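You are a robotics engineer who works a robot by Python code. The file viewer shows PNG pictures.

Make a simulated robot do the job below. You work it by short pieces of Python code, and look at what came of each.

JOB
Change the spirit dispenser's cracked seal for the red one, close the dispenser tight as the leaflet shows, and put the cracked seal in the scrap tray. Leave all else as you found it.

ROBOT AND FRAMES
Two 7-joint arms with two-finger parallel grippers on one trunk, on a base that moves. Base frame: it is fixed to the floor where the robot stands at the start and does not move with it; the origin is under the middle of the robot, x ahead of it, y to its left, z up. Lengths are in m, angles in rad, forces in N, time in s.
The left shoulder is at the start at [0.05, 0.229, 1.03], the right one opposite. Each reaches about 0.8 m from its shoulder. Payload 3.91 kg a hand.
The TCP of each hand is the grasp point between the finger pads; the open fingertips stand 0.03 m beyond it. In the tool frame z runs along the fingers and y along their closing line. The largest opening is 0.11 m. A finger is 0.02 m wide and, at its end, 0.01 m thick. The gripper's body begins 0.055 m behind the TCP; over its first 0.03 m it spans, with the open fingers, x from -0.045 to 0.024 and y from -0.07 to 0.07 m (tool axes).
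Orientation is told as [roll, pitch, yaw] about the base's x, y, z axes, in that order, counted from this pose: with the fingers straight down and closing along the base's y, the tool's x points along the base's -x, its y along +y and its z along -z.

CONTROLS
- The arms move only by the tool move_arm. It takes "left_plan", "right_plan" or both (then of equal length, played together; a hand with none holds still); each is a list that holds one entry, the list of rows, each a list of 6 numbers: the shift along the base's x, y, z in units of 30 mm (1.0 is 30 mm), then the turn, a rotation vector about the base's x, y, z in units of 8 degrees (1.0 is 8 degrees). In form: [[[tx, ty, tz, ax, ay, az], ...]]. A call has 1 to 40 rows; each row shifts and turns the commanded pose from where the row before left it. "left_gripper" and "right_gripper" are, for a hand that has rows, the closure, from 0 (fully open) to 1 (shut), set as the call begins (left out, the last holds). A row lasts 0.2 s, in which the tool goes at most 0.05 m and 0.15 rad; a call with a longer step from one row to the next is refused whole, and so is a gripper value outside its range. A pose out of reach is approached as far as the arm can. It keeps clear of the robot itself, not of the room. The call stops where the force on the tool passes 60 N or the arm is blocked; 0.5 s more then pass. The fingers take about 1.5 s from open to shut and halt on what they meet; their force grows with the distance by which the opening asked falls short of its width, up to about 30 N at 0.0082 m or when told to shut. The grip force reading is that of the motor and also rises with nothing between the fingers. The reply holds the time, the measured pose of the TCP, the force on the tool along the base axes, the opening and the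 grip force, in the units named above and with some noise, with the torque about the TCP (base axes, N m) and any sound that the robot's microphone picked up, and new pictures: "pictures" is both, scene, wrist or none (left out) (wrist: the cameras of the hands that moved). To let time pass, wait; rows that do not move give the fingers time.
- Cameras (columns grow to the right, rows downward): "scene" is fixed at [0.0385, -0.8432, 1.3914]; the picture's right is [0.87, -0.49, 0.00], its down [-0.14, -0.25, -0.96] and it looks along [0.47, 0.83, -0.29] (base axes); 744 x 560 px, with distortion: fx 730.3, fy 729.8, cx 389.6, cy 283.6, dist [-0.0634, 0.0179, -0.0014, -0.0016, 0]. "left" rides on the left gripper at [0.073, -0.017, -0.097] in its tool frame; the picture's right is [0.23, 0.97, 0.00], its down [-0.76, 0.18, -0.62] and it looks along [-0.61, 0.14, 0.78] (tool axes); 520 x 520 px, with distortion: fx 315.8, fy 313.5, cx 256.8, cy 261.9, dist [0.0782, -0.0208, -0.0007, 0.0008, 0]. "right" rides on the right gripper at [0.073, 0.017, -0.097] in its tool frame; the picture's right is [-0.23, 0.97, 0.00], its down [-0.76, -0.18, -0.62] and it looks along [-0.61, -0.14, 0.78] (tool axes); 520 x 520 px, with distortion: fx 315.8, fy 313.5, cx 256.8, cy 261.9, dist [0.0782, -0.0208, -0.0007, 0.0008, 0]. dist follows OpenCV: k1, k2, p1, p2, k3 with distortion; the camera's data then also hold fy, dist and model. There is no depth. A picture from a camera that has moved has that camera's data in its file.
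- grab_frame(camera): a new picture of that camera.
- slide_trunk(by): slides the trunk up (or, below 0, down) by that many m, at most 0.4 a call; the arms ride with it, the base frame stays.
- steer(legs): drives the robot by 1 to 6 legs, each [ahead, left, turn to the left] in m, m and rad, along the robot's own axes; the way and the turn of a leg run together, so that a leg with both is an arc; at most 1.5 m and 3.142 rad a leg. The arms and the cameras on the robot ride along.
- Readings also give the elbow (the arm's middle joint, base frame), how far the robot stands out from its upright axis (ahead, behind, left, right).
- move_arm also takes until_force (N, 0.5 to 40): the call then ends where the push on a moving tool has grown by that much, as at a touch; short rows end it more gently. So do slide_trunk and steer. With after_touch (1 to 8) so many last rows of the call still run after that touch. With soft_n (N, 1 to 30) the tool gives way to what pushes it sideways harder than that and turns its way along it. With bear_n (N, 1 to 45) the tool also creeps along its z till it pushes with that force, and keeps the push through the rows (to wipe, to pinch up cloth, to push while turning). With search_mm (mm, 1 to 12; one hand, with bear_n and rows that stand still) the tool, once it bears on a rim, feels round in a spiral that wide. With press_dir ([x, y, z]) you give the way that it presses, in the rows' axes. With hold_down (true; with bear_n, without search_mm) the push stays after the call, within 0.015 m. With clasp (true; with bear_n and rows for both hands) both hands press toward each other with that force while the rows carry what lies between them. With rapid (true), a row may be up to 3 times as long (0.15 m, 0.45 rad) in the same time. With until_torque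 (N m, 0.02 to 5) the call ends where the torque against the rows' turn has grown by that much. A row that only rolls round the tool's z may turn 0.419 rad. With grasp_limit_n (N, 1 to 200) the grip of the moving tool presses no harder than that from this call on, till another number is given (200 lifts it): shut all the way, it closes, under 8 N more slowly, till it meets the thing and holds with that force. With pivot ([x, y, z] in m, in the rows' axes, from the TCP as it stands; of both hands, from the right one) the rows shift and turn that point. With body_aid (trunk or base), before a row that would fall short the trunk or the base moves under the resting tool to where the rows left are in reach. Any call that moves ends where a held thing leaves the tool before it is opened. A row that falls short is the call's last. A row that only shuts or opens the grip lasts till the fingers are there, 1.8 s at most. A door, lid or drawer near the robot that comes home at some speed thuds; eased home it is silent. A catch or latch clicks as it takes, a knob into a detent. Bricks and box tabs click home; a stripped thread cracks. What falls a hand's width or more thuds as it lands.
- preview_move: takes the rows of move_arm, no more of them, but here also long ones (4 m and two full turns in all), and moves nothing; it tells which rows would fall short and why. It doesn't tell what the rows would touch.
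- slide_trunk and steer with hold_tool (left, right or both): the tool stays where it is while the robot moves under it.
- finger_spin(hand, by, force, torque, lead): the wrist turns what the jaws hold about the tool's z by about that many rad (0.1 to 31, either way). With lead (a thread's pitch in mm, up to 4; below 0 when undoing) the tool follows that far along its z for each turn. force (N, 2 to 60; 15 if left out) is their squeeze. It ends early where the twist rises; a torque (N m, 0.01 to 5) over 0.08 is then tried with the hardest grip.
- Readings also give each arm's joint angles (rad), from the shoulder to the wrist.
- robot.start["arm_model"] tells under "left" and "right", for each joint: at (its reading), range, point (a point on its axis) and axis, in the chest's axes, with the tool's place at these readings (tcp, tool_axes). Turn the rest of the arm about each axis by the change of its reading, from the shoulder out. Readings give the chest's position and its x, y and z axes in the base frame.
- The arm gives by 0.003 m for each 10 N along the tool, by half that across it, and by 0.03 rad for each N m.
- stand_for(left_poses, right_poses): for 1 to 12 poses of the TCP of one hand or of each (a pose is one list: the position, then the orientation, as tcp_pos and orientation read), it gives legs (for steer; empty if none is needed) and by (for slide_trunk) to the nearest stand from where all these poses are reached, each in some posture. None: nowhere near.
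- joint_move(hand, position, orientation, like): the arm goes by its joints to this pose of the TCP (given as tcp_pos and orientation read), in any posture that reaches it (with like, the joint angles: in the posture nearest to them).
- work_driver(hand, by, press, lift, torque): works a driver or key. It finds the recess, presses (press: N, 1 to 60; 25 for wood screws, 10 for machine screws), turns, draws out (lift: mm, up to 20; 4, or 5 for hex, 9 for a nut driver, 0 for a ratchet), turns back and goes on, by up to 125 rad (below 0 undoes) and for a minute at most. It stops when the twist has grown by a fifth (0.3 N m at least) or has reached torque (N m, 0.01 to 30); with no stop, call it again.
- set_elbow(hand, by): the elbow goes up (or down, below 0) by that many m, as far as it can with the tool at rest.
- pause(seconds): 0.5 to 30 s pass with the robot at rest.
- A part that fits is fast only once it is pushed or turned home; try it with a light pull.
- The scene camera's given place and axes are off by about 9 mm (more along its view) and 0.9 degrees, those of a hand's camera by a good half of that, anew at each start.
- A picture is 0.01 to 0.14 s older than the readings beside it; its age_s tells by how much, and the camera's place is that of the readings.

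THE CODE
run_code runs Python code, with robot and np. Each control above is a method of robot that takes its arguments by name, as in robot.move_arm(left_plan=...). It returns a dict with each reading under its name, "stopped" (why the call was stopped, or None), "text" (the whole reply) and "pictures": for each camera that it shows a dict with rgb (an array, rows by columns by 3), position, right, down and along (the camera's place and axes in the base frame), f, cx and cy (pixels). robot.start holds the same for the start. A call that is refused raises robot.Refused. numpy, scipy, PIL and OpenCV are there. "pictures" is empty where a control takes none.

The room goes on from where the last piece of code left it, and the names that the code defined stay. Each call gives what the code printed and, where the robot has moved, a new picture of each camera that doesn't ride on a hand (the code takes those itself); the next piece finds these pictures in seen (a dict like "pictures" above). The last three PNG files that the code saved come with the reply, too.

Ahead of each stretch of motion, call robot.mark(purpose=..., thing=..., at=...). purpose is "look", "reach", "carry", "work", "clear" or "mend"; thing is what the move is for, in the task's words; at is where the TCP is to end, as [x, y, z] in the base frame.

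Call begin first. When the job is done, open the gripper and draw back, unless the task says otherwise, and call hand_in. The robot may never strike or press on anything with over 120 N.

Request:
begin()

```text
The code runs in /workdir/runs/start0.
time_s: 0.0
left_tcp_pos: [0.2982, 0.3608, 1.0706]
left_orientation: [-0.002, -0.001, -0.001]
left_force: [-0.3, 0.6, 0.0]
left_wrist_torque: [-0.03, 0.0, 0.01]
left_grip_width: 0.1101
left_grip_force: 0.0
left_joint angles: [0.19, 2.082, 0.309, 2.0, 2.255, -1.772, 0.534]
left_elbow: [0.0399, 0.4973, 1.1882]
right_tcp_pos: [0.4166, 0.0065, 1.1541]
right_orientation: [0.0, 0.0, 0.0]
right_force: [0.4, 0.4, 0.4]
right_wrist_torque: [-0.04, -0.01, 0.02]
right_grip_width: 0.1102
right_grip_force: 0.1
right_joint angles: [2.175, 0.087, -1.386, 1.124, -1.086, 2.011, -1.937]
right_elbow: [0.3058, -0.2382, 1.2066]
trunk travel left (down, up): [-0.25, 0.253]
robot x, y, heading: [0.0026, 0.0047, -0.004]
stands out: [0.461, 0.295, 0.57, 0.304]
chest position: [0.0002, -0.0003, 1.0313]
chest axes: [[1.0, 0.0, 0.0], [0.0, 1.0, 0.0], [0.0, 0.0, 1.0]]
at 0 s; pictures: scene
```

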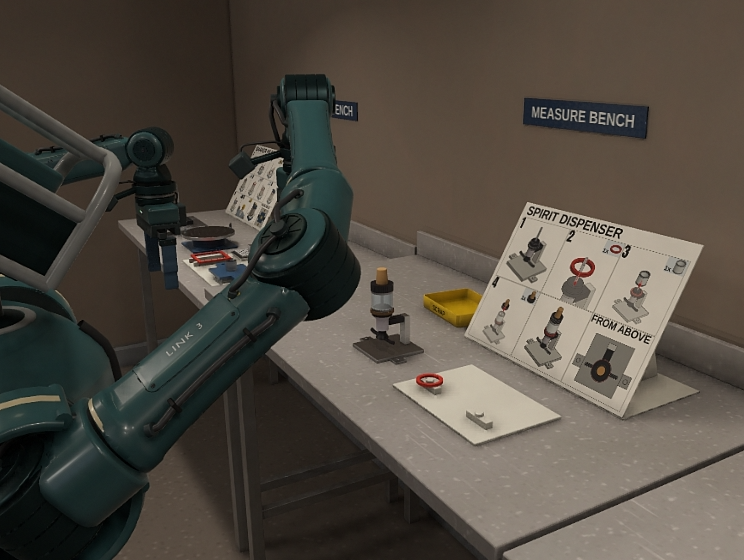

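```python
from PIL import Image
import cv2, json
print(robot.start.keys())
def save(p,name,scale=1,crop=None):
    im=Image.fromarray(p['rgb'])
    if crop: im=im.crop(crop)
    if scale!=1: im=im.resize((int(im.width*scale),int(im.height*scale)),Image.LANCZOS)
    im.save(name)
r=robot.grab_frame(camera='scene'); print(r.keys()); S0=r['pictures']['scene']
print({k:v for k,v in S0.items() if k!='rgb'})
L0=robot.grab_frame(camera='left')['pictures']['left']
R0=robot.grab_frame(camera='right')['pictures']['right']
print({k:v for k,v in R0.items() if k!='rgb'})
save(S0,'a.png',4,(455,190,715,430))
save(S0,'b.png',5,(335,250,570,450))
Image.fromarray(np.hstack([L0['rgb'],R0['rgb']])).resize((1560,780)).save('c.png')
print(robot.start['arm_model'])
```

```text
dict_keys(['stopped', 'text', 'time_s', 'left_tcp_pos', 'left_orientation', 'left_force', 'left_wrist_torque', 'left_grip_width', 'left_grip_force', 'left_joint angles', 'left_elbow', 'right_tcp_pos', 'right_orientation', 'right_force', 'right_wrist_torque', 'right_grip_width', 'right_grip_force', 'right_joint angles', 'right_elbow', 'trunk travel left (down, up)', 'robot x, y, heading', 'stands out', 'chest position', 'chest axes', 'pictures', 'arm_model'])
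dict_keys(['stopped', 'text', 'taken', 'pictures'])
{'position': array([ 0.0385, -0.8432,  1.3914]), 'right': array([ 0.8694, -0.4942,  0.    ]), 'down': array([-0.1442, -0.2537, -0.9565]), 'along': array([ 0.4727,  0.8315, -0.2919]), 'f': 730.3, 'cx': 389.6, 'cy': 283.6, 'fy': 729.8, 'dist': array([-0.0634,  0.0179, -0.0014, -0.0016,  0.    ]), 'model': 'radial', 'age_s': 0.07}
{'position': array([0.3421, 0.0246, 1.252 ]), 'right': array([2.272e-01, 9.739e-01, 2.000e-04]), 'down': array([ 0.7609, -0.1777,  0.6241]), 'along': array([ 0.6078, -0.1416, -0.7813]), 'f': 315.8, 'cx': 256.8, 'cy': 261.9, 'fy': 313.5, 'dist': array([ 0.0782, -0.0208, -0.0007,  0.0008,  0.    ]), 'model': 'radial', 'age_s': 0.025}
{'left': {'at': [0.18989, 2.08165, 0.3091, 2.00067, 2.25584, -1.77221, 0.53459], 'range': [[-1.15192, 2.96706], [-0.40143, 2.56563], [-2.56563, 2.56563], [0.03491, 2.51327], [-2.86234, 2.86234], [-2.00713, 2.00713], [-3.00197, 3.00197]], 'point': [[0.05, 0.1646, 0.0], [0.05, 0.229, 0.0], [0.0414, 0.3101, 0.0447], [0.0391, 0.4964, 0.1576], [0.1258, 0.4632, 0.1893], [0.2978, 0.3614, 0.2301], [0.2978, 0.3614, 0.1751]], 'axis': [[0.0, -1.0, 0.0], [0.982, 0.0, 0.1888], [0.0923, -0.8723, -0.4801], [0.4556, 0.4657, -0.7586], [-0.8433, 0.4988, -0.2002], [-0.5091, -0.8607, -0.0002], [-0.0003, 0.0, 1.0]], 'slides': [False, False, False, False, False, False, False], 'tcp': [0.2978, 0.3614, 0.0401], 'tool_axes': [[-1.0, -0.0005, -0.0003], [-0.0005, 1.0, 0.0], [0.0003, 0.0, -1.0]]}, 'right': {'at': [2.17398, 0.08814, -1.38597, 1.12364, -1.08507, 2.00992, -1.93766], 'range': [[-1.15192, 2.96706], [-0.40143, 2.56563], [-2.56563, 2.56563], [0.03491, 2.51327], [-2.86234, 2.86234], [-2.00713, 2.00713], [-3.00197, 3.00197]], 'point': [[0.05, -0.1646, 0.0], [0.05, -0.229, 0.0], [0.1263, -0.2372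, 0.0526], [0.3036, -0.2367, 0.1792], [0.3499, -0.1656, 0.2285], [0.4162, 0.0067, 0.3152], [0.4162, 0.0067, 0.2602]], 'axis': [[0.0, -1.0, 0.0], [0.5673, 0.0, -0.8235], [0.8203, -0.088, 0.5651], [-0.571, -0.1831, 0.8003], [0.3249, 0.8448, 0.4251], [-0.9333, 0.3592, -0.0004], [0.0003, -0.0002, -1.0]], 'slides': [False, False, False, False, False, False, False], 'tcp': [0.4163, 0.0067, 0.1252], 'tool_axes': [[-1.0, 0.0004, -0.0003], [0.0004, 1.0, -0.0002], [0.0003, -0.0002, -1.0]]}}
at 0 s; pictures: a.png, b.png, c.png
```

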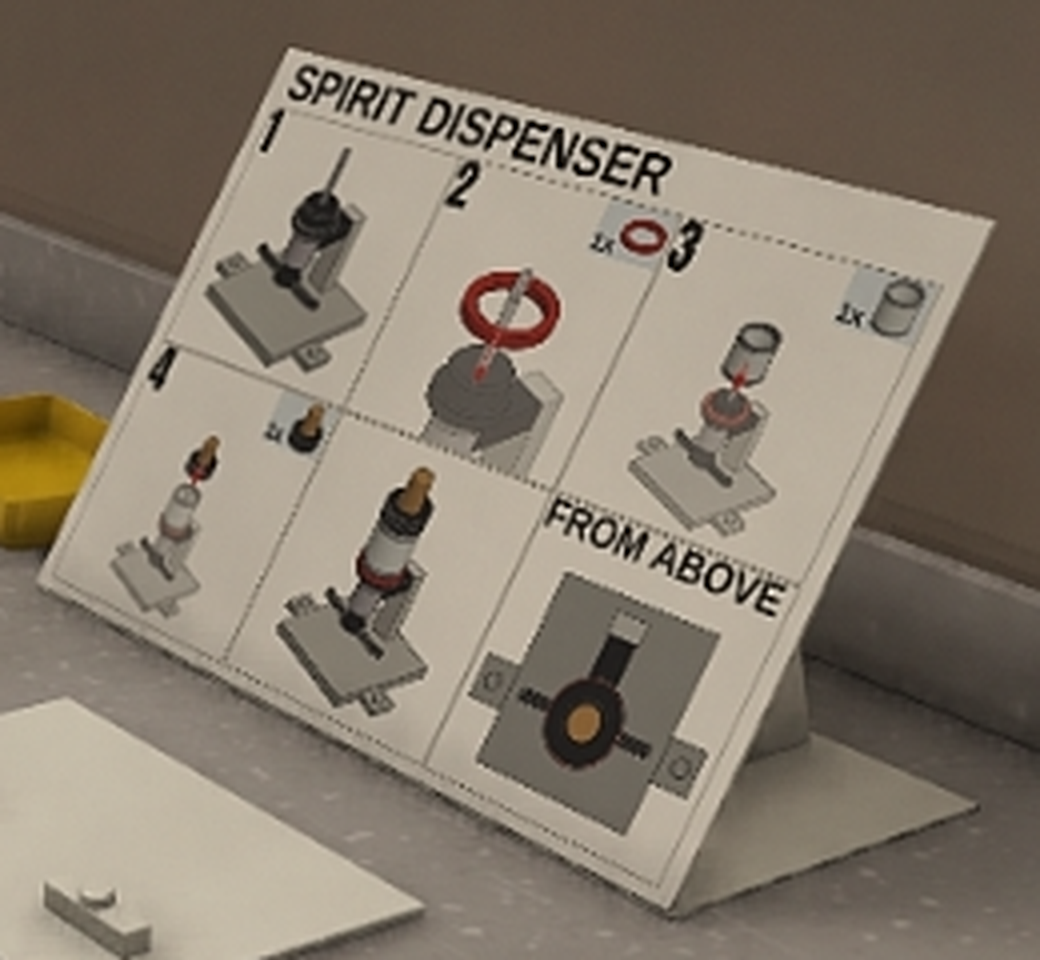

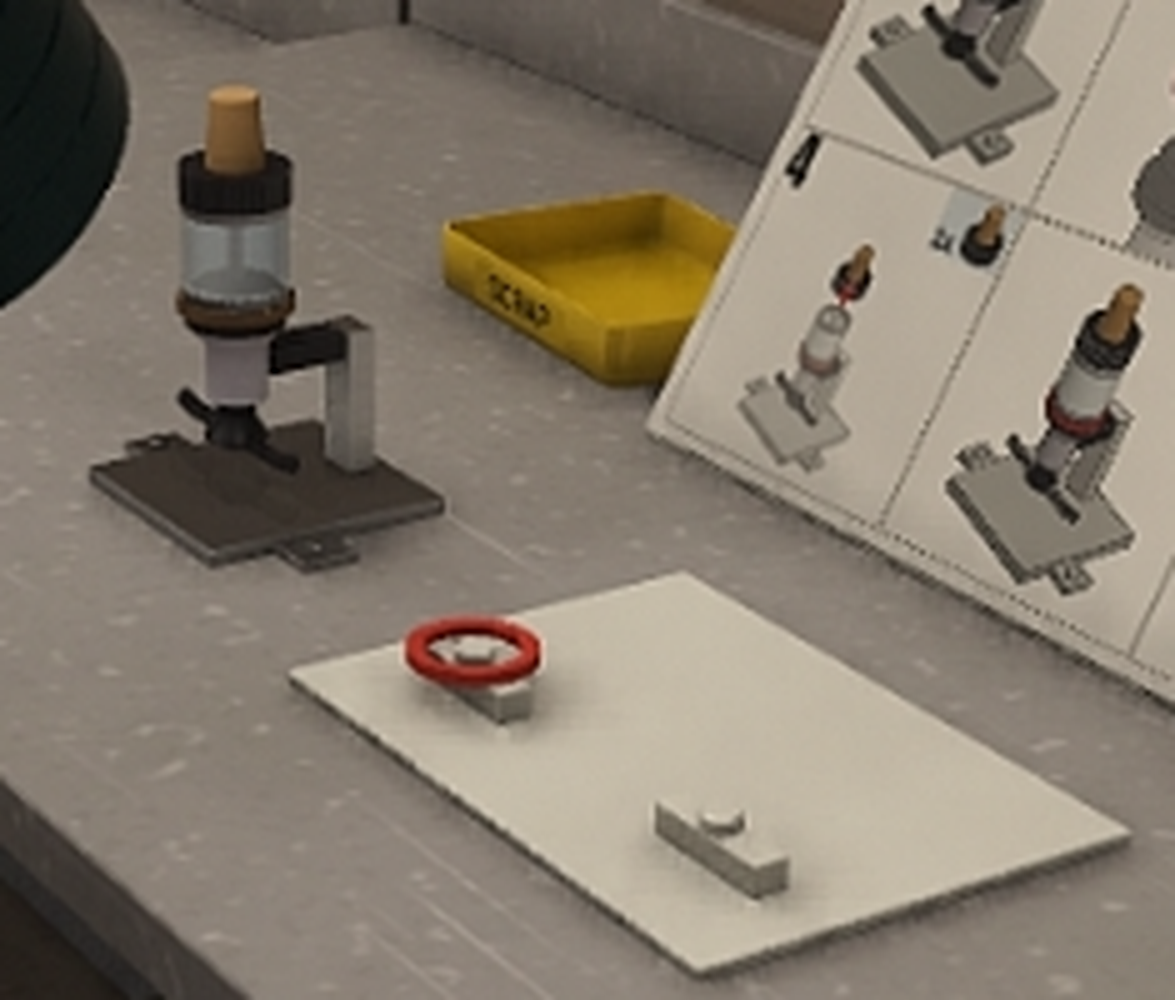

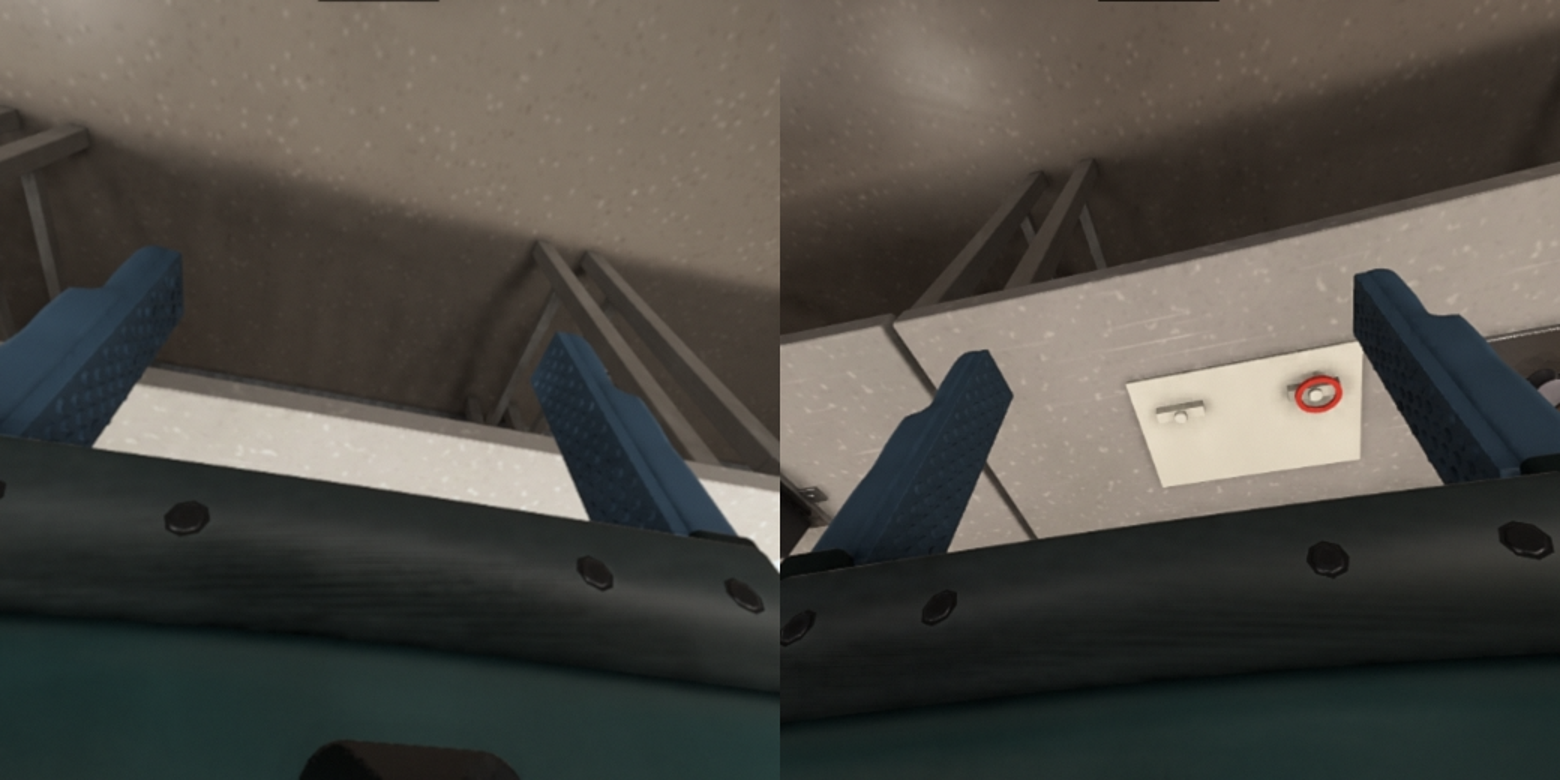

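```python
from scipy.spatial.transform import Rotation as Rot
from scipy.optimize import least_squares
def K(p): return np.array([[p['f'],0,p['cx']],[0,p['fy'],p['cy']],[0,0,1.]])
def Rc(p):
    M=np.array([p['right'],p['down'],p['along']]).T
    u,s,vt=np.linalg.svd(M); return u@vt
def ray(p,uv):
    n=cv2.undistortPoints(np.array([[uv]],float),K(p),np.array(p['dist'],float))[0,0]
    d=Rc(p)@np.array([n[0],n[1],1.]); return np.array(p['position'],float),d/np.linalg.norm(d)
def onz(p,uv,z):
    o,d=ray(p,uv); return o+d*(z-o[2])/d[2]
def proj(p,X):
    X=np.atleast_2d(np.array(X,float)); Y=(X-p['position'])@Rc(p)
    return cv2.projectPoints(Y,np.zeros(3),np.zeros(3),K(p),np.array(p['dist'],float))[0][:,0]
def tri(obs):
    A=np.zeros((3,3));b=np.zeros(3);rs=[]
    for p,uv in obs:
        o,d=ray(p,uv);M=np.eye(3)-np.outer(d,d);A+=M;b+=M@o;rs.append((o,M))
    X=np.linalg.solve(A,b); return X,[round(float(np.linalg.norm(M@(X-o))),4) for o,M in rs]
np.set_printoptions(precision=4,suppress=True)
def sb(x,y): return (335+x/5-0.4,250+y/5-0.4)
def rc(x,y): return ((x-780)/1.5-.17,y/1.5-.17)
for n,a,b in [('matFR',(697,972),(1127,384)),('matBR',(1130,833),(1164,487)),('matBL',(683,571),(1360,459)),('red',(473,646),(1319,395)),('peg',(721,816),(1181,417))]:
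    print(n,tri([(S0,sb(*a)),(R0,rc(*b))]))
save(R0,'a.png',5,(220,200,520,350))
save(S0,'b.png',9,(345,258,435,370))
save(S0,'c.png',5,(100,130,340,300))
```

```text
matFR (array([ 0.619 , -0.0808,  0.86  ]), [0.0058, 0.0058])
matBR (array([ 0.7849, -0.0808,  0.8622]), [0.0048, 0.0048])
matBL (array([0.7782, 0.1498, 0.8681]), [0.0057, 0.0057])
red (array([0.6598, 0.1058, 0.8818]), [0.0057, 0.0057])
peg (array([ 0.6608, -0.0332,  0.8789]), [0.0052, 0.0052])
at 0 s; pictures: a.png, b.png, c.png
```

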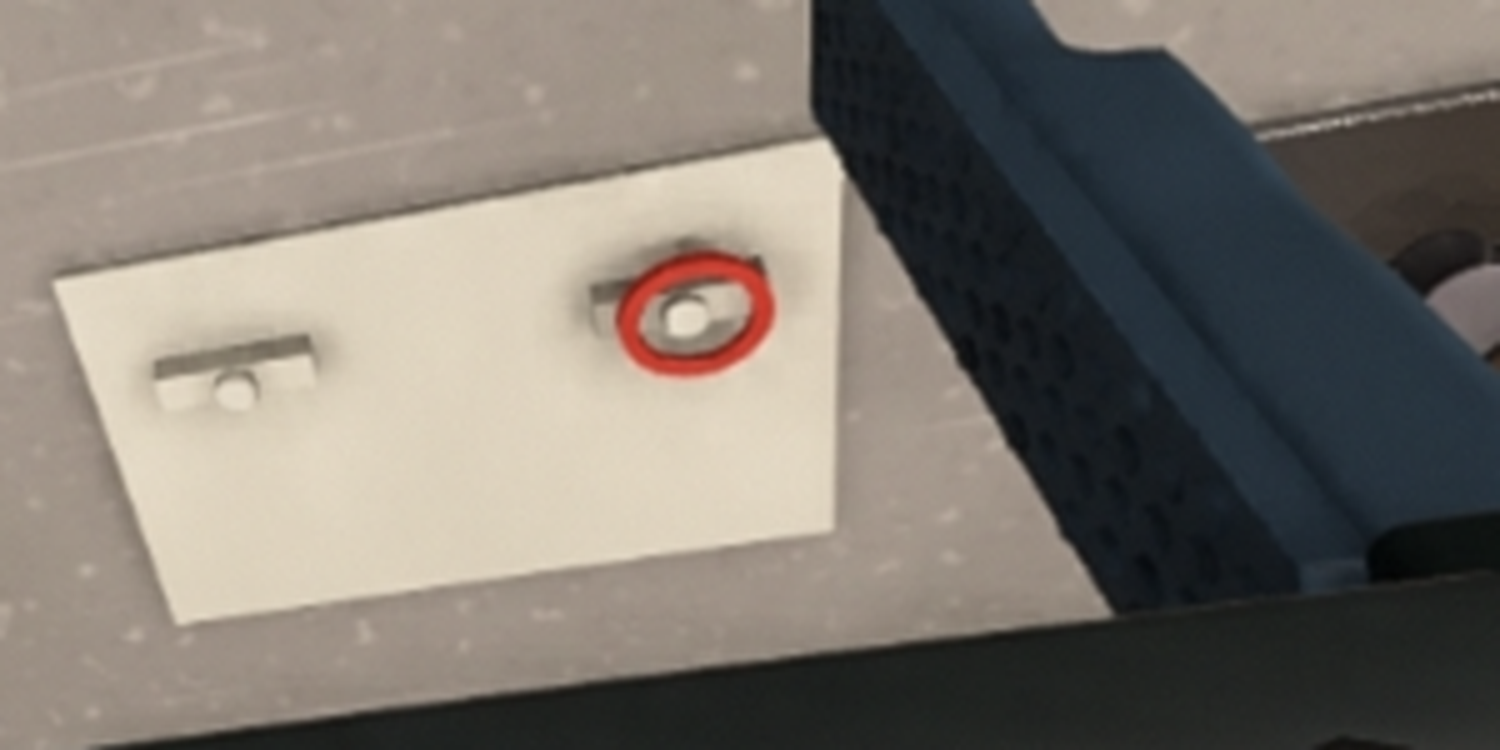

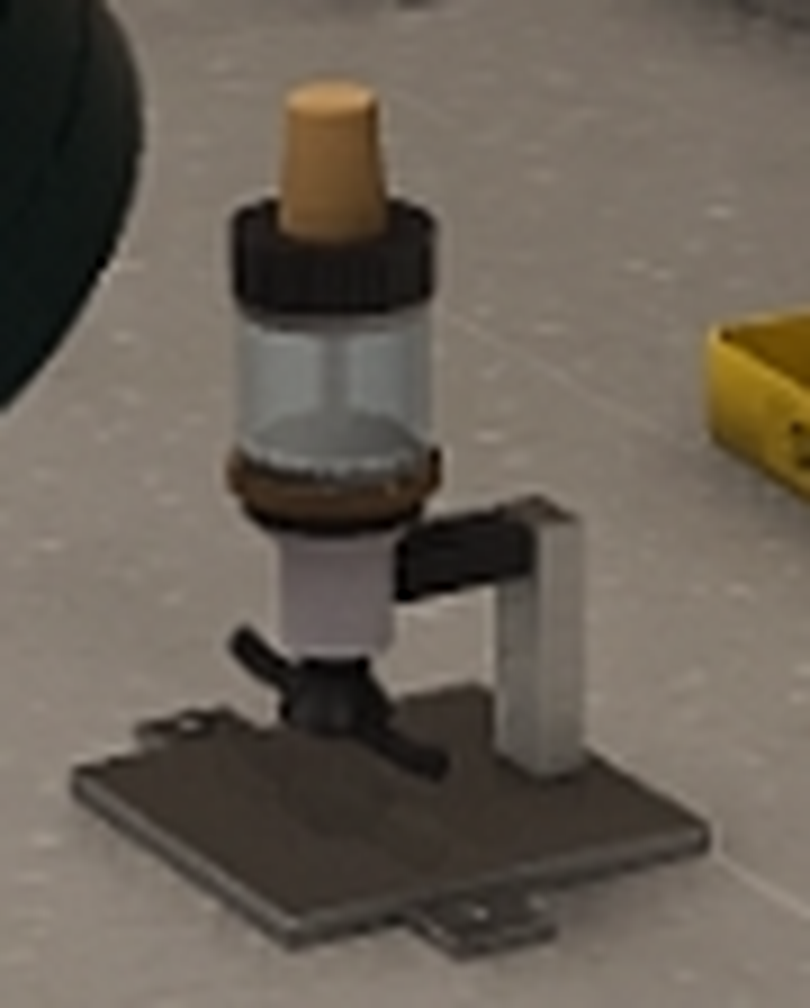

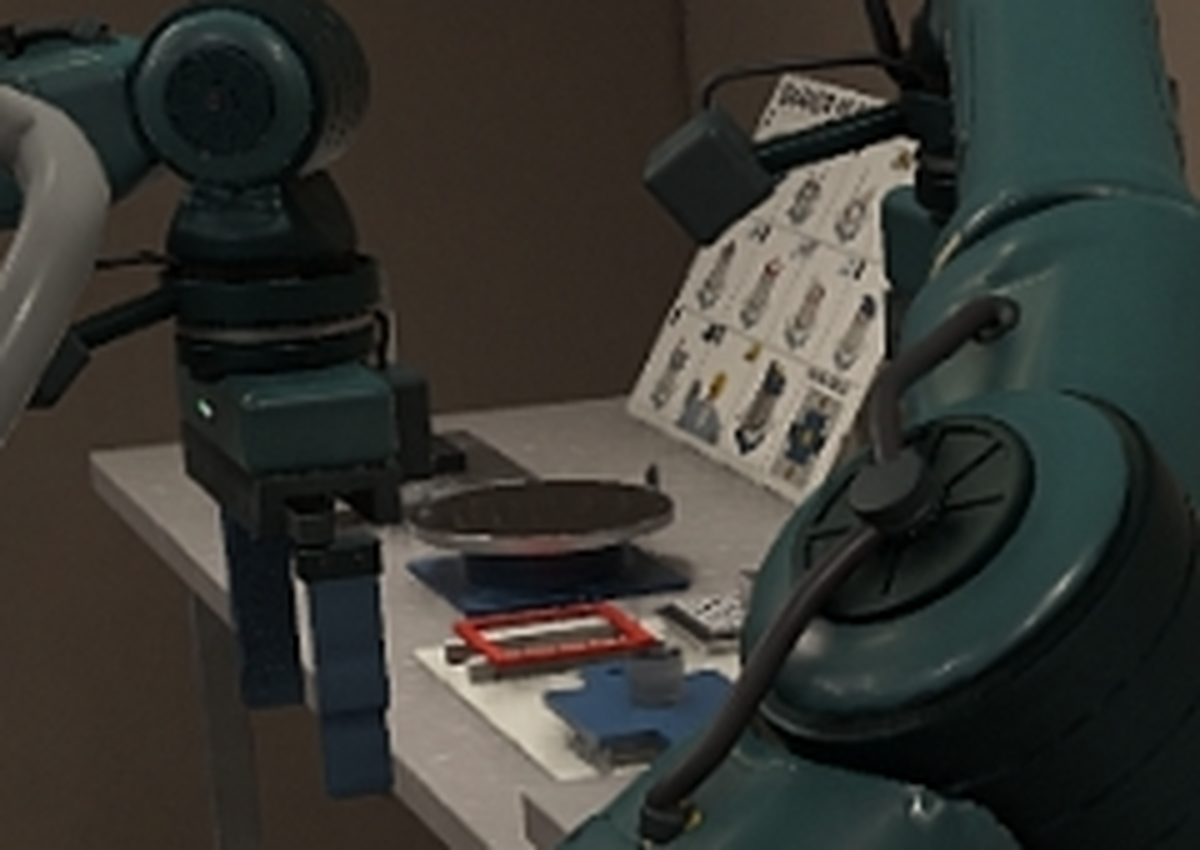

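```python
def s9(x,y): return (345+x/9-0.45,258+y/9-0.45)
zb=0.865
for n,uv in [('FL',(72,775)),('FR',(295,925)),('BR',(710,828)),('BL',(480,685)),('postR',(545,778))]:
    print(n,onz(S0,s9(*uv),zb+0.008))
for n,uv in [('tFL',(445,275)),('tFR',(610,385)),('leafL',(648,432))]:
    print(n,onz(S0,sb(*uv),zb))
for n,uv in [('tFL',(445,225)),('tFR',(608,328)),('tBL',(665,193))]:
    print(n,onz(S0,sb(*uv),zb+0.025))
print('leafR',onz(S0,(623,418),zb))
def ony(p,uv,y):
    o,d=ray(p,uv); return o+d*(y-o[1])/d[1]
for n,uv in [('corktop',(332,98)),('captop',(334,222)),('capbot',(334,295)),('seal',(334,470)),('sealL',(226,470)),('sealR',(442,470)),('capL',(231,240)),('capR',(438,240)),('corkL',(280,222)),('corkR',(388,222))]:
    print(n,ony(S0,s9(*uv),0.30))
print(onz(S0,(497,550),zb),onz(S0,(270,350),zb))
```

```text
FL [0.6213 0.3257 0.873 ]
FR [0.6234 0.2307 0.873 ]
BR [0.7235 0.2331 0.873 ]
BL [0.7239 0.3291 0.873 ]
postR [0.708  0.2744 0.873 ]
tFL [0.8774 0.4773 0.865 ]
tFR [0.8608 0.3223 0.865 ]
leafL [0.8431 0.27   0.865 ]
tFL [0.875  0.4741 0.89  ]
tFR [0.8595 0.3232 0.89  ]
tBL [0.989  0.4647 0.89  ]
leafR [ 0.8524 -0.1436  0.865 ]
corktop [0.6709 0.3    1.0223]
captop [0.6713 0.3    0.9954]
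capbot [0.6712 0.3    0.9795]
seal [0.6711 0.3    0.941 ]
sealL [0.6454 0.3    0.9453]
sealR [0.6973 0.3    0.9365]
capL [0.647  0.3    0.9952]
capR [0.6962 0.3    0.9877]
corkL [0.6585 0.3    0.9973]
corkR [0.6842 0.3    0.9935]
[ 0.4864 -0.3013  0.865 ] [0.4786 0.3918 0.865 ]
at 0 s; pictures: none, as the robot has not moved
```

```python
def avg(cam,n=8):
    ps=[robot.grab_frame(camera=cam)['pictures'][cam] for i in range(n)]
    p=dict(ps[-1]); p['rgb']=np.mean([q['rgb'].astype(float) for q in ps],0).round().astype(np.uint8)
    for k in ['position','right','down','along']: p[k]=np.mean([q[k] for q in ps],0)
    return p
S0=avg('scene',12)
src=np.float32([(455+290/4,190+47/4),(455+995/4,190+222/4),(455+670/4,190+912/4),(455+37/4,190+580/4)])-0.4
H=cv2.getPerspectiveTransform(src,np.float32([(0,0),(1500,0),(1500,1050),(0,1050)]))
w=cv2.warpPerspective(S0['rgb'],H,(1500,1050),flags=cv2.INTER_LANCZOS4)
Image.fromarray(np.clip(w*1.35,0,255).astype(np.uint8)).save('a.png')
q=dict(S0); q['rgb']=np.clip(255*(S0['rgb']/200.)**0.7,0,255).astype(np.uint8)
save(q,'b.png',10,(345,258,435,370))
def pose(x,y,z,r=0,p=0,yw=0): return [x,y,z,r,p,yw]
print(robot.stand_for(left_poses=[pose(.66,.28,1.1),pose(.66,.28,.97),pose(.66,.105,.91),pose(.91,.40,.93,0,-0.6,0)],right_poses=[pose(.66,.28,1.02),pose(.66,.28,1.1)]))
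print(robot.stand_for(left_poses=[pose(.66,.28,1.1),pose(.66,.28,.97),pose(.66,.105,.91),pose(.91,.40,.93,0,-0.6,0)]))
print(robot.stand_for(left_poses=[pose(.66,.28,1.1),pose(.66,.28,.97),pose(.66,.105,.91),pose(.91,.40,.93,0,0,0)]))
```

```text
{'stopped': None, 'text': 'legs: [[0.3, 0.225, 0.0]]\nby: 0.1', 'legs': [[0.3, 0.225, 0.0]], 'by': 0.1, 'pictures': {}}
{'stopped': None, 'text': 'legs: [[0.3, 0.0, 0.0]]\nby: 0.0', 'legs': [[0.3, 0.0, 0.0]], 'by': 0.0, 'pictures': {}}
{'stopped': None, 'text': 'legs: [[0.375, 0.15, 0.0]]\nby: 0.0', 'legs': [[0.375, 0.15, 0.0]], 'by': 0.0, 'pictures': {}}
at 0 s; pictures: scene, a.png, b.png
```

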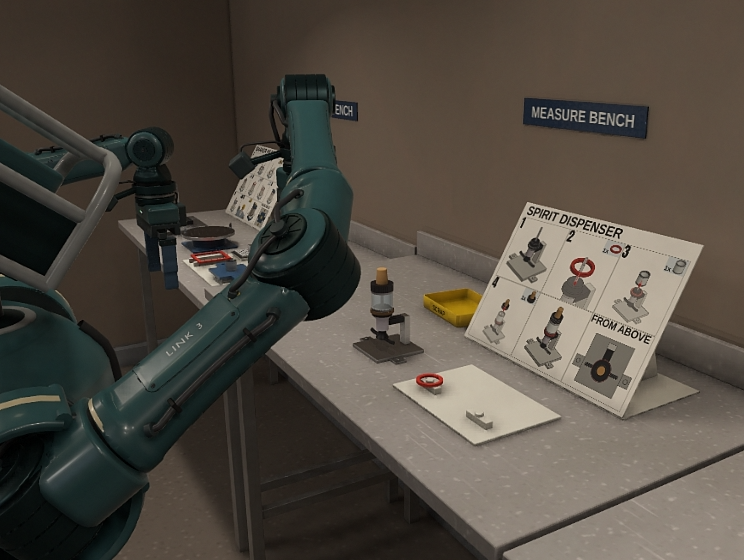

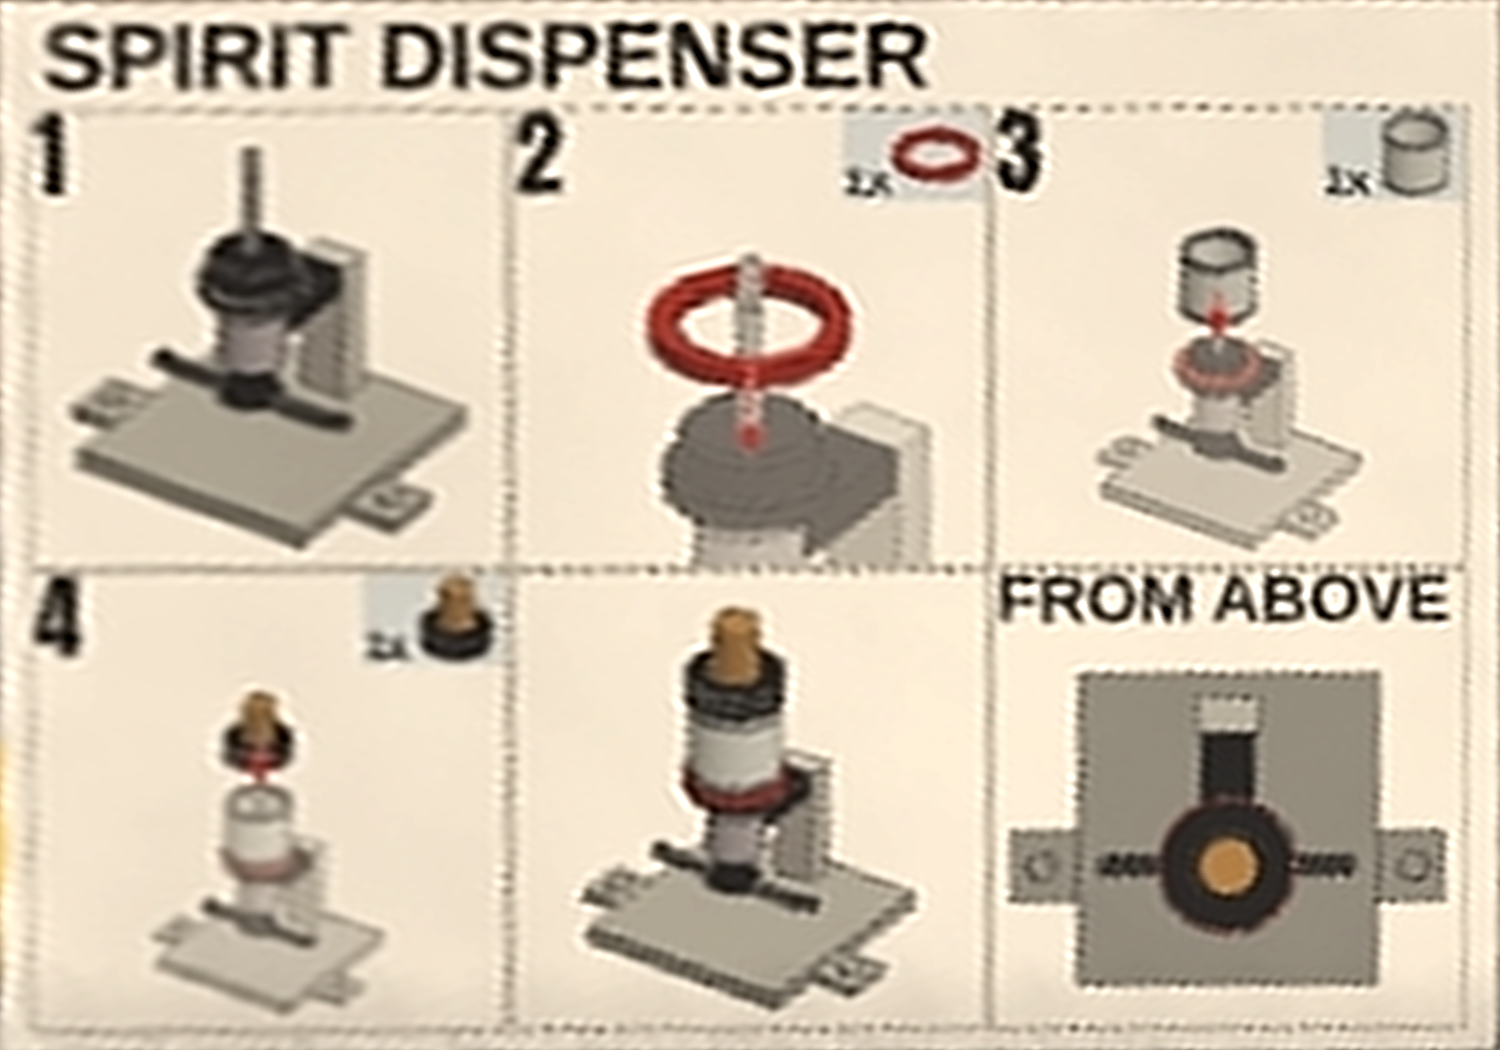

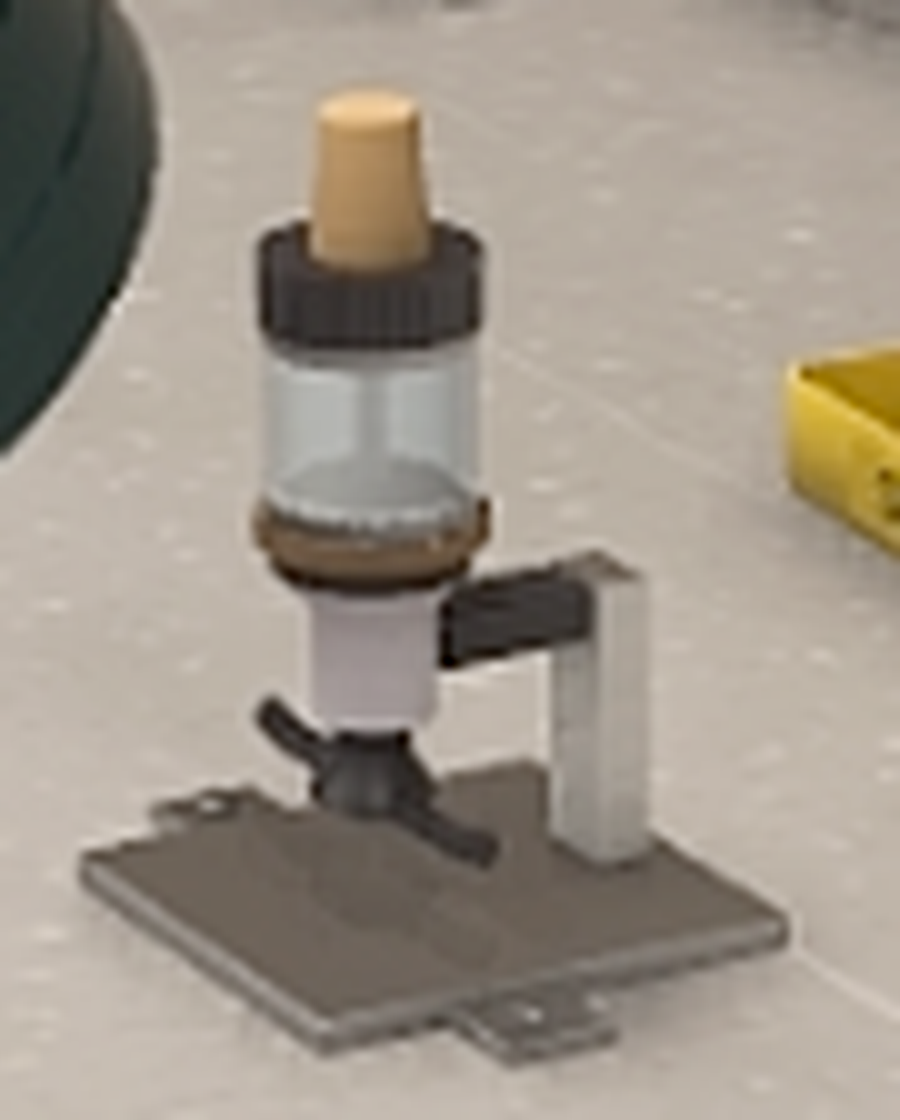

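```python
L0=avg('left',6); R0=avg('right',6)
for uv in [(540,243),(590,255)]: print('L leg',onz(L0,(uv[0]/1.5,uv[1]/1.5),0))
for uv in [(1040,178),(1088,163)]: print('R leg',onz(R0,rc(*uv),0))
print('edge',onz(R0,rc(900,322),.862),onz(R0,rc(1555,175),.862),onz(L0,(150/1.5,385/1.5),.862),onz(L0,(550/1.5,452/1.5),.862))
AM=robot.start['arm_model']
T0=np.diag([-1.,1,-1])
def Rof(o): return Rot.from_euler('xyz',o).as_matrix()@T0
def fk(h,q):
    m=AM[h]; R=np.eye(3); t=np.zeros(3); pts=[]
    for i in range(7):
        a=np.array(m['axis'][i]);a=a/np.linalg.norm(a);p=np.array(m['point'][i])
        pts.append(R@p+t)
        Ri=Rot.from_rotvec(a*(q[i]-m['at'][i])).as_matrix(); ti=p-Ri@p
        t=R@ti+t; R=R@Ri
    return R@np.array(m['tcp'])+t, R@np.array(m['tool_axes']).T, pts
def ik(h,chest,P,o,q0=None):
    m=AM[h]; lo,hi=np.array(m['range']).T; q0=np.array(m['at'] if q0 is None else q0); Rt=Rof(o)
    def f(q):
        p,R,_=fk(h,q); return np.r_[(p+chest-P)*10,Rot.from_matrix(R@Rt.T).as_rotvec(),(q-q0)*.003]
    s=least_squares(f,np.clip(q0,lo+.051,hi-.051),bounds=(lo+.05,hi-.05))
    return s.x,np.linalg.norm(s.fun[:3])/10,np.linalg.norm(s.fun[3:6]),fk(h,s.x)[2][3]+chest
for ch in [(0.18,0.12,1.03),(0.2,0.12,1.03),(0.22,0.13,1.06)]:
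    ch=np.array(ch); print(ch)
    for h,P,o in [('right',(.66,.28,1.02),(0,0,0)),('right',(.66,.28,1.08),(0,0,0)),('left',(.66,.28,1.08),(0,0,0)),('left',(.66,.28,.965),(0,0,0)),('left',(.66,.105,.905),(0,0,0)),('left',(.895,.395,.91),(0,-.35,0)),('left',(.895,.395,.91),(0,-.5,0))]:
        q,e,er,el=ik(h,ch,np.array(P),o); print(h,P,o,q.round(2),round(e,4),round(er,3),el.round(2))
```

```text
L leg [0.5775 0.8227 0.    ]
L leg [0.5797 0.9573 0.    ]
R leg [ 0.587  -0.3471  0.    ]
R leg [ 0.5808 -0.2219  0.    ]
edge [ 0.5077 -0.2653  0.862 ] [0.5083 0.2823 0.862 ] [0.4965 0.2161 0.862 ] [0.4949 0.5621 0.862 ]
[0.18 0.12 1.03]
right (0.66, 0.28, 1.02) (0, 0, 0) [ 1.97 -0.35 -1.57  0.68 -1.23  1.69 -2.08] 0.0043 0.081 [0.49 0.02 1.14]
right (0.66, 0.28, 1.08) (0, 0, 0) [ 2.09 -0.35 -1.57  0.61 -1.14  1.71 -2.12] 0.0079 0.148 [0.48 0.02 1.17]
left (0.66, 0.28, 1.08) (0, 0, 0) [-1.05  2.52  1.57  1.48  1.97 -1.79  0.92] 0.0063 0.116 [0.46 0.51 1.16]
left (0.66, 0.28, 0.965) (0, 0, 0) [-1.1   2.52  1.31  1.62  1.95 -1.57  0.94] 0.0008 0.016 [0.47 0.51 1.14]
left (0.66, 0.105, 0.905) (0, 0, 0) [-1.1   2.52  1.14  1.95  1.82 -0.69  1.23] 0.0511 0.629 [0.47 0.52 1.14]
left (0.895, 0.395, 0.91) (0, -0.35, 0) [-1.1   2.52  0.81  1.22  1.91 -0.61  0.47] 0.032 0.362 [0.47 0.52 1.14]
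left (0.895, 0.395, 0.91) (0, -0.5, 0) [-1.1   2.52  0.8   1.25  1.81 -0.55  0.56] 0.0268 0.272 [0.47 0.52 1.13]
[0.2  0.12 1.03]
right (0.66, 0.28, 1.02) (0, 0, 0) [ 1.99 -0.35 -1.57  0.73 -1.2   1.72 -2.03] 0.0021 0.039 [0.51 0.02 1.15]
right (0.66, 0.28, 1.08) (0, 0, 0) [ 2.11 -0.35 -1.57  0.65 -1.11  1.75 -2.07] 0.0056 0.104 [0.49 0.02 1.18]
left (0.66, 0.28, 1.08) (0, 0, 0) [-1.03  2.52  1.57  1.52  2.   -1.83  0.97] 0.0036 0.066 [0.48 0.51 1.16]
left (0.66, 0.28, 0.965) (0, 0, 0) [-0.99  2.52  1.19  1.69  2.03 -1.5   0.96] 0.0 0.0 [0.47 0.52 1.17]
left (0.66, 0.105, 0.905) (0, 0, 0) [-1.1   2.52  1.16  1.98  1.82 -0.72  1.27] 0.0468 0.6 [0.49 0.52 1.14]
left (0.895, 0.395, 0.91) (0, -0.35, 0) [-1.1   2.52  0.84  1.23  1.9  -0.71  0.48] 0.0226 0.287 [0.49 0.52 1.14]
left (0.895, 0.395, 0.91) (0, -0.5, 0) [-1.1   2.52  0.83  1.26  1.8  -0.65  0.57] 0.0168 0.197 [0.49 0.52 1.14]
[0.22 0.13 1.06]
right (0.66, 0.28, 1.02) (0, 0, 0) [ 1.93 -0.28 -1.55  0.92 -1.25  1.71 -1.91] 0.0 0.0 [0.54 0.01 1.16]
right (0.66, 0.28, 1.08) (0, 0, 0) [ 2.03 -0.34 -1.5   0.74 -1.2   1.82 -1.99] 0.0 0.0 [0.52 0.02 1.19]
left (0.66, 0.28, 1.08) (0, 0, 0) [-1.07  2.52  1.57  1.63  2.   -1.82  1.06] 0.0007 0.012 [0.5  0.52 1.19]
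left (0.66, 0.28, 0.965) (0, 0, 0) [-0.98  2.52  1.12  1.81  2.01 -1.4   1.03] 0.0 0.0 [0.49 0.53 1.2 ]
left (0.66, 0.105, 0.905) (0, 0, 0) [-1.1   2.52  1.09  2.05  1.76 -0.62  1.33] 0.0547 0.618 [0.51 0.53 1.17]
left (0.895, 0.395, 0.91) (0, -0.35, 0) [-1.1   2.52  0.79  1.31  1.87 -0.67  0.55] 0.0204 0.249 [0.51 0.53 1.16]
left (0.895, 0.395, 0.91) (0, -0.5, 0) [-1.1   2.52  0.78  1.34  1.74 -0.61  0.66] 0.0148 0.165 [0.51 0.53 1.16]
at 0 s; pictures: none, as the robot has not moved
```

```python
rng=np.random.default_rng(0)
ch=np.array([0.24,0.16,1.05])
def multi(h,P,o,n=30):
    lo,hi=np.array(AM[h]['range']).T; out=[]
    for i in range(n):
        q,e,er,el=ik(h,ch,np.array(P),o,rng.uniform(lo,hi))
        if e<5e-4 and er<5e-3: out.append((round(float(np.min(np.minimum(q-lo,hi-q))),2),q.round(2),el.round(2)))
    return sorted(out,key=lambda t:-t[0])
for t in multi('left',(.66,.28,1.06),(0,0,0),40)[:14]: print(t)
for P,o in [((.66,.28,1.02),(0,0,0)),((.66,.28,1.08),(0,0,0)),((.66,.28,1.02),(0,0,.8)),((.66,.28,1.02),(0,0,-.6)),((.56,-.08,1.08),(0,0,0))]:
    q,e,er,el=ik('right',ch,np.array(P),o); print(P,o,q.round(2),round(e,4),round(er,3),el.round(2))
```

```text
(0.34, array([ 2.21,  0.56, -1.76,  1.69, -1.02,  1.67, -2.04]), array([0.51, 0.54, 1.21]))
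(0.24, array([ 2.08,  0.57, -1.59,  1.69, -1.11,  1.77, -1.98]), array([0.53, 0.54, 1.18]))
(0.19, array([ 2.03,  0.57, -1.52,  1.69, -1.14,  1.81, -1.96]), array([0.53, 0.54, 1.17]))
(0.19, array([ 2.03,  0.57, -1.52,  1.69,  2.  , -1.81,  1.18]), array([0.53, 0.54, 1.17]))
(0.09, array([ 1.9 ,  0.56, -1.35,  1.69,  1.91, -1.92,  1.23]), array([0.55, 0.54, 1.14]))
(0.05, array([ 1.85,  0.55, -1.29,  1.69, -1.26,  1.96, -1.9 ]), array([0.55, 0.53, 1.13]))
(0.05, array([ 1.85,  0.55, -1.29,  1.69,  1.88, -1.96,  1.24]), array([0.55, 0.53, 1.13]))
(0.05, array([ 1.85,  0.55, -1.29,  1.69,  1.88, -1.96,  1.24]), array([0.55, 0.53, 1.13]))
(0.05, array([ 1.85,  0.55, -1.29,  1.69,  1.88, -1.96,  1.24]), array([0.55, 0.53, 1.13]))
(0.05, array([ 1.85,  0.55, -1.29,  1.69, -1.26,  1.96, -1.9 ]), array([0.55, 0.53, 1.13]))
(0.05, array([ 1.85,  0.55, -1.29,  1.69, -1.26,  1.96, -1.9 ]), array([0.55, 0.53, 1.13]))
(0.05, array([ 1.85,  0.55, -1.29,  1.69,  1.88, -1.96,  1.24]), array([0.55, 0.53, 1.13]))
(0.05, array([ 1.85,  0.55, -1.29,  1.69,  1.88, -1.96,  1.24]), array([0.55, 0.53, 1.13]))
(0.05, array([ 1.85,  0.55, -1.29,  1.69,  1.88, -1.96,  1.24]), array([0.55, 0.53, 1.13]))
(0.66, 0.28, 1.02) (0, 0, 0) [ 1.95 -0.15 -1.53  1.15 -1.22  1.71 -1.81] 0.0 0.0 [ 0.57 -0.    1.16]
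(0.66, 0.28, 1.08) (0, 0, 0) [ 2.05 -0.19 -1.47  1.   -1.17  1.82 -1.87] 0.0 0.0 [0.56 0.01 1.19]
(0.66, 0.28, 1.02) (0, 0, 0.8) [ 1.91 -0.15 -1.47  1.15 -1.28  1.74 -2.6 ] 0.0 0.0 [ 0.58 -0.    1.15]
(0.66, 0.28, 1.02) (0, 0, -0.6) [ 1.99 -0.15 -1.58  1.15 -1.16  1.67 -1.22] 0.0 0.0 [ 0.57 -0.    1.17]
(0.56, -0.08, 1.08) (0, 0, 0) [ 2.14  1.03 -1.43  2.06 -0.98  1.96 -1.98] 0.0 0.0 [ 0.44 -0.33  1.15]
at 0 s; pictures: none, as the robot has not moved
```

```python
robot.mark(purpose='reach',thing="spirit dispenser's cap",at=[0.657,0.167,1.154])
r=robot.steer(legs=[[0.24,0.16,0.0]]); print(r['text'])
R1=avg('right',6); L1=avg('left',6)
save(R1,'a.png',2); save(L1,'b.png',2)
```

```text
time_s: 1.9
left_tcp_pos: [0.5459, 0.5219, 1.0688]
left_orientation: [-0.004, 0.001, -0.003]
left_force: [0.6, 0.3, -0.7]
left_wrist_torque: [0.01, 0.06, -0.03]
left_grip_width: 0.1101
left_grip_force: 0.1
left_joint angles: [0.188, 2.082, 0.309, 2.0, 2.257, -1.773, 0.534]
left_elbow: [0.2895, 0.6572, 1.1885]
right_tcp_pos: [0.6642, 0.1673, 1.1535]
right_orientation: [-0.002, 0.003, -0.004]
right_force: [0.3, -0.4, 0.0]
right_wrist_torque: [-0.01, 0.06, -0.02]
right_grip_width: 0.1102
right_grip_force: 0.0
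right_joint angles: [2.175, 0.087, -1.386, 1.122, -1.086, 2.011, -1.939]
right_elbow: [0.5482, -0.0752, 1.208]
trunk travel left (down, up): [-0.25, 0.253]
robot x, y, heading: [0.2461, 0.165, -0.002]
stands out: [0.463, 0.295, 0.571, 0.303]
chest position: [0.2473, 0.1626, 1.0317]
chest axes: [[1.0, -0.0023, -0.0014], [0.0023, 1.0, -0.0008], [0.0014, 0.0008, 1.0]]
at 2 s; pictures: scene, a.png, b.png
```

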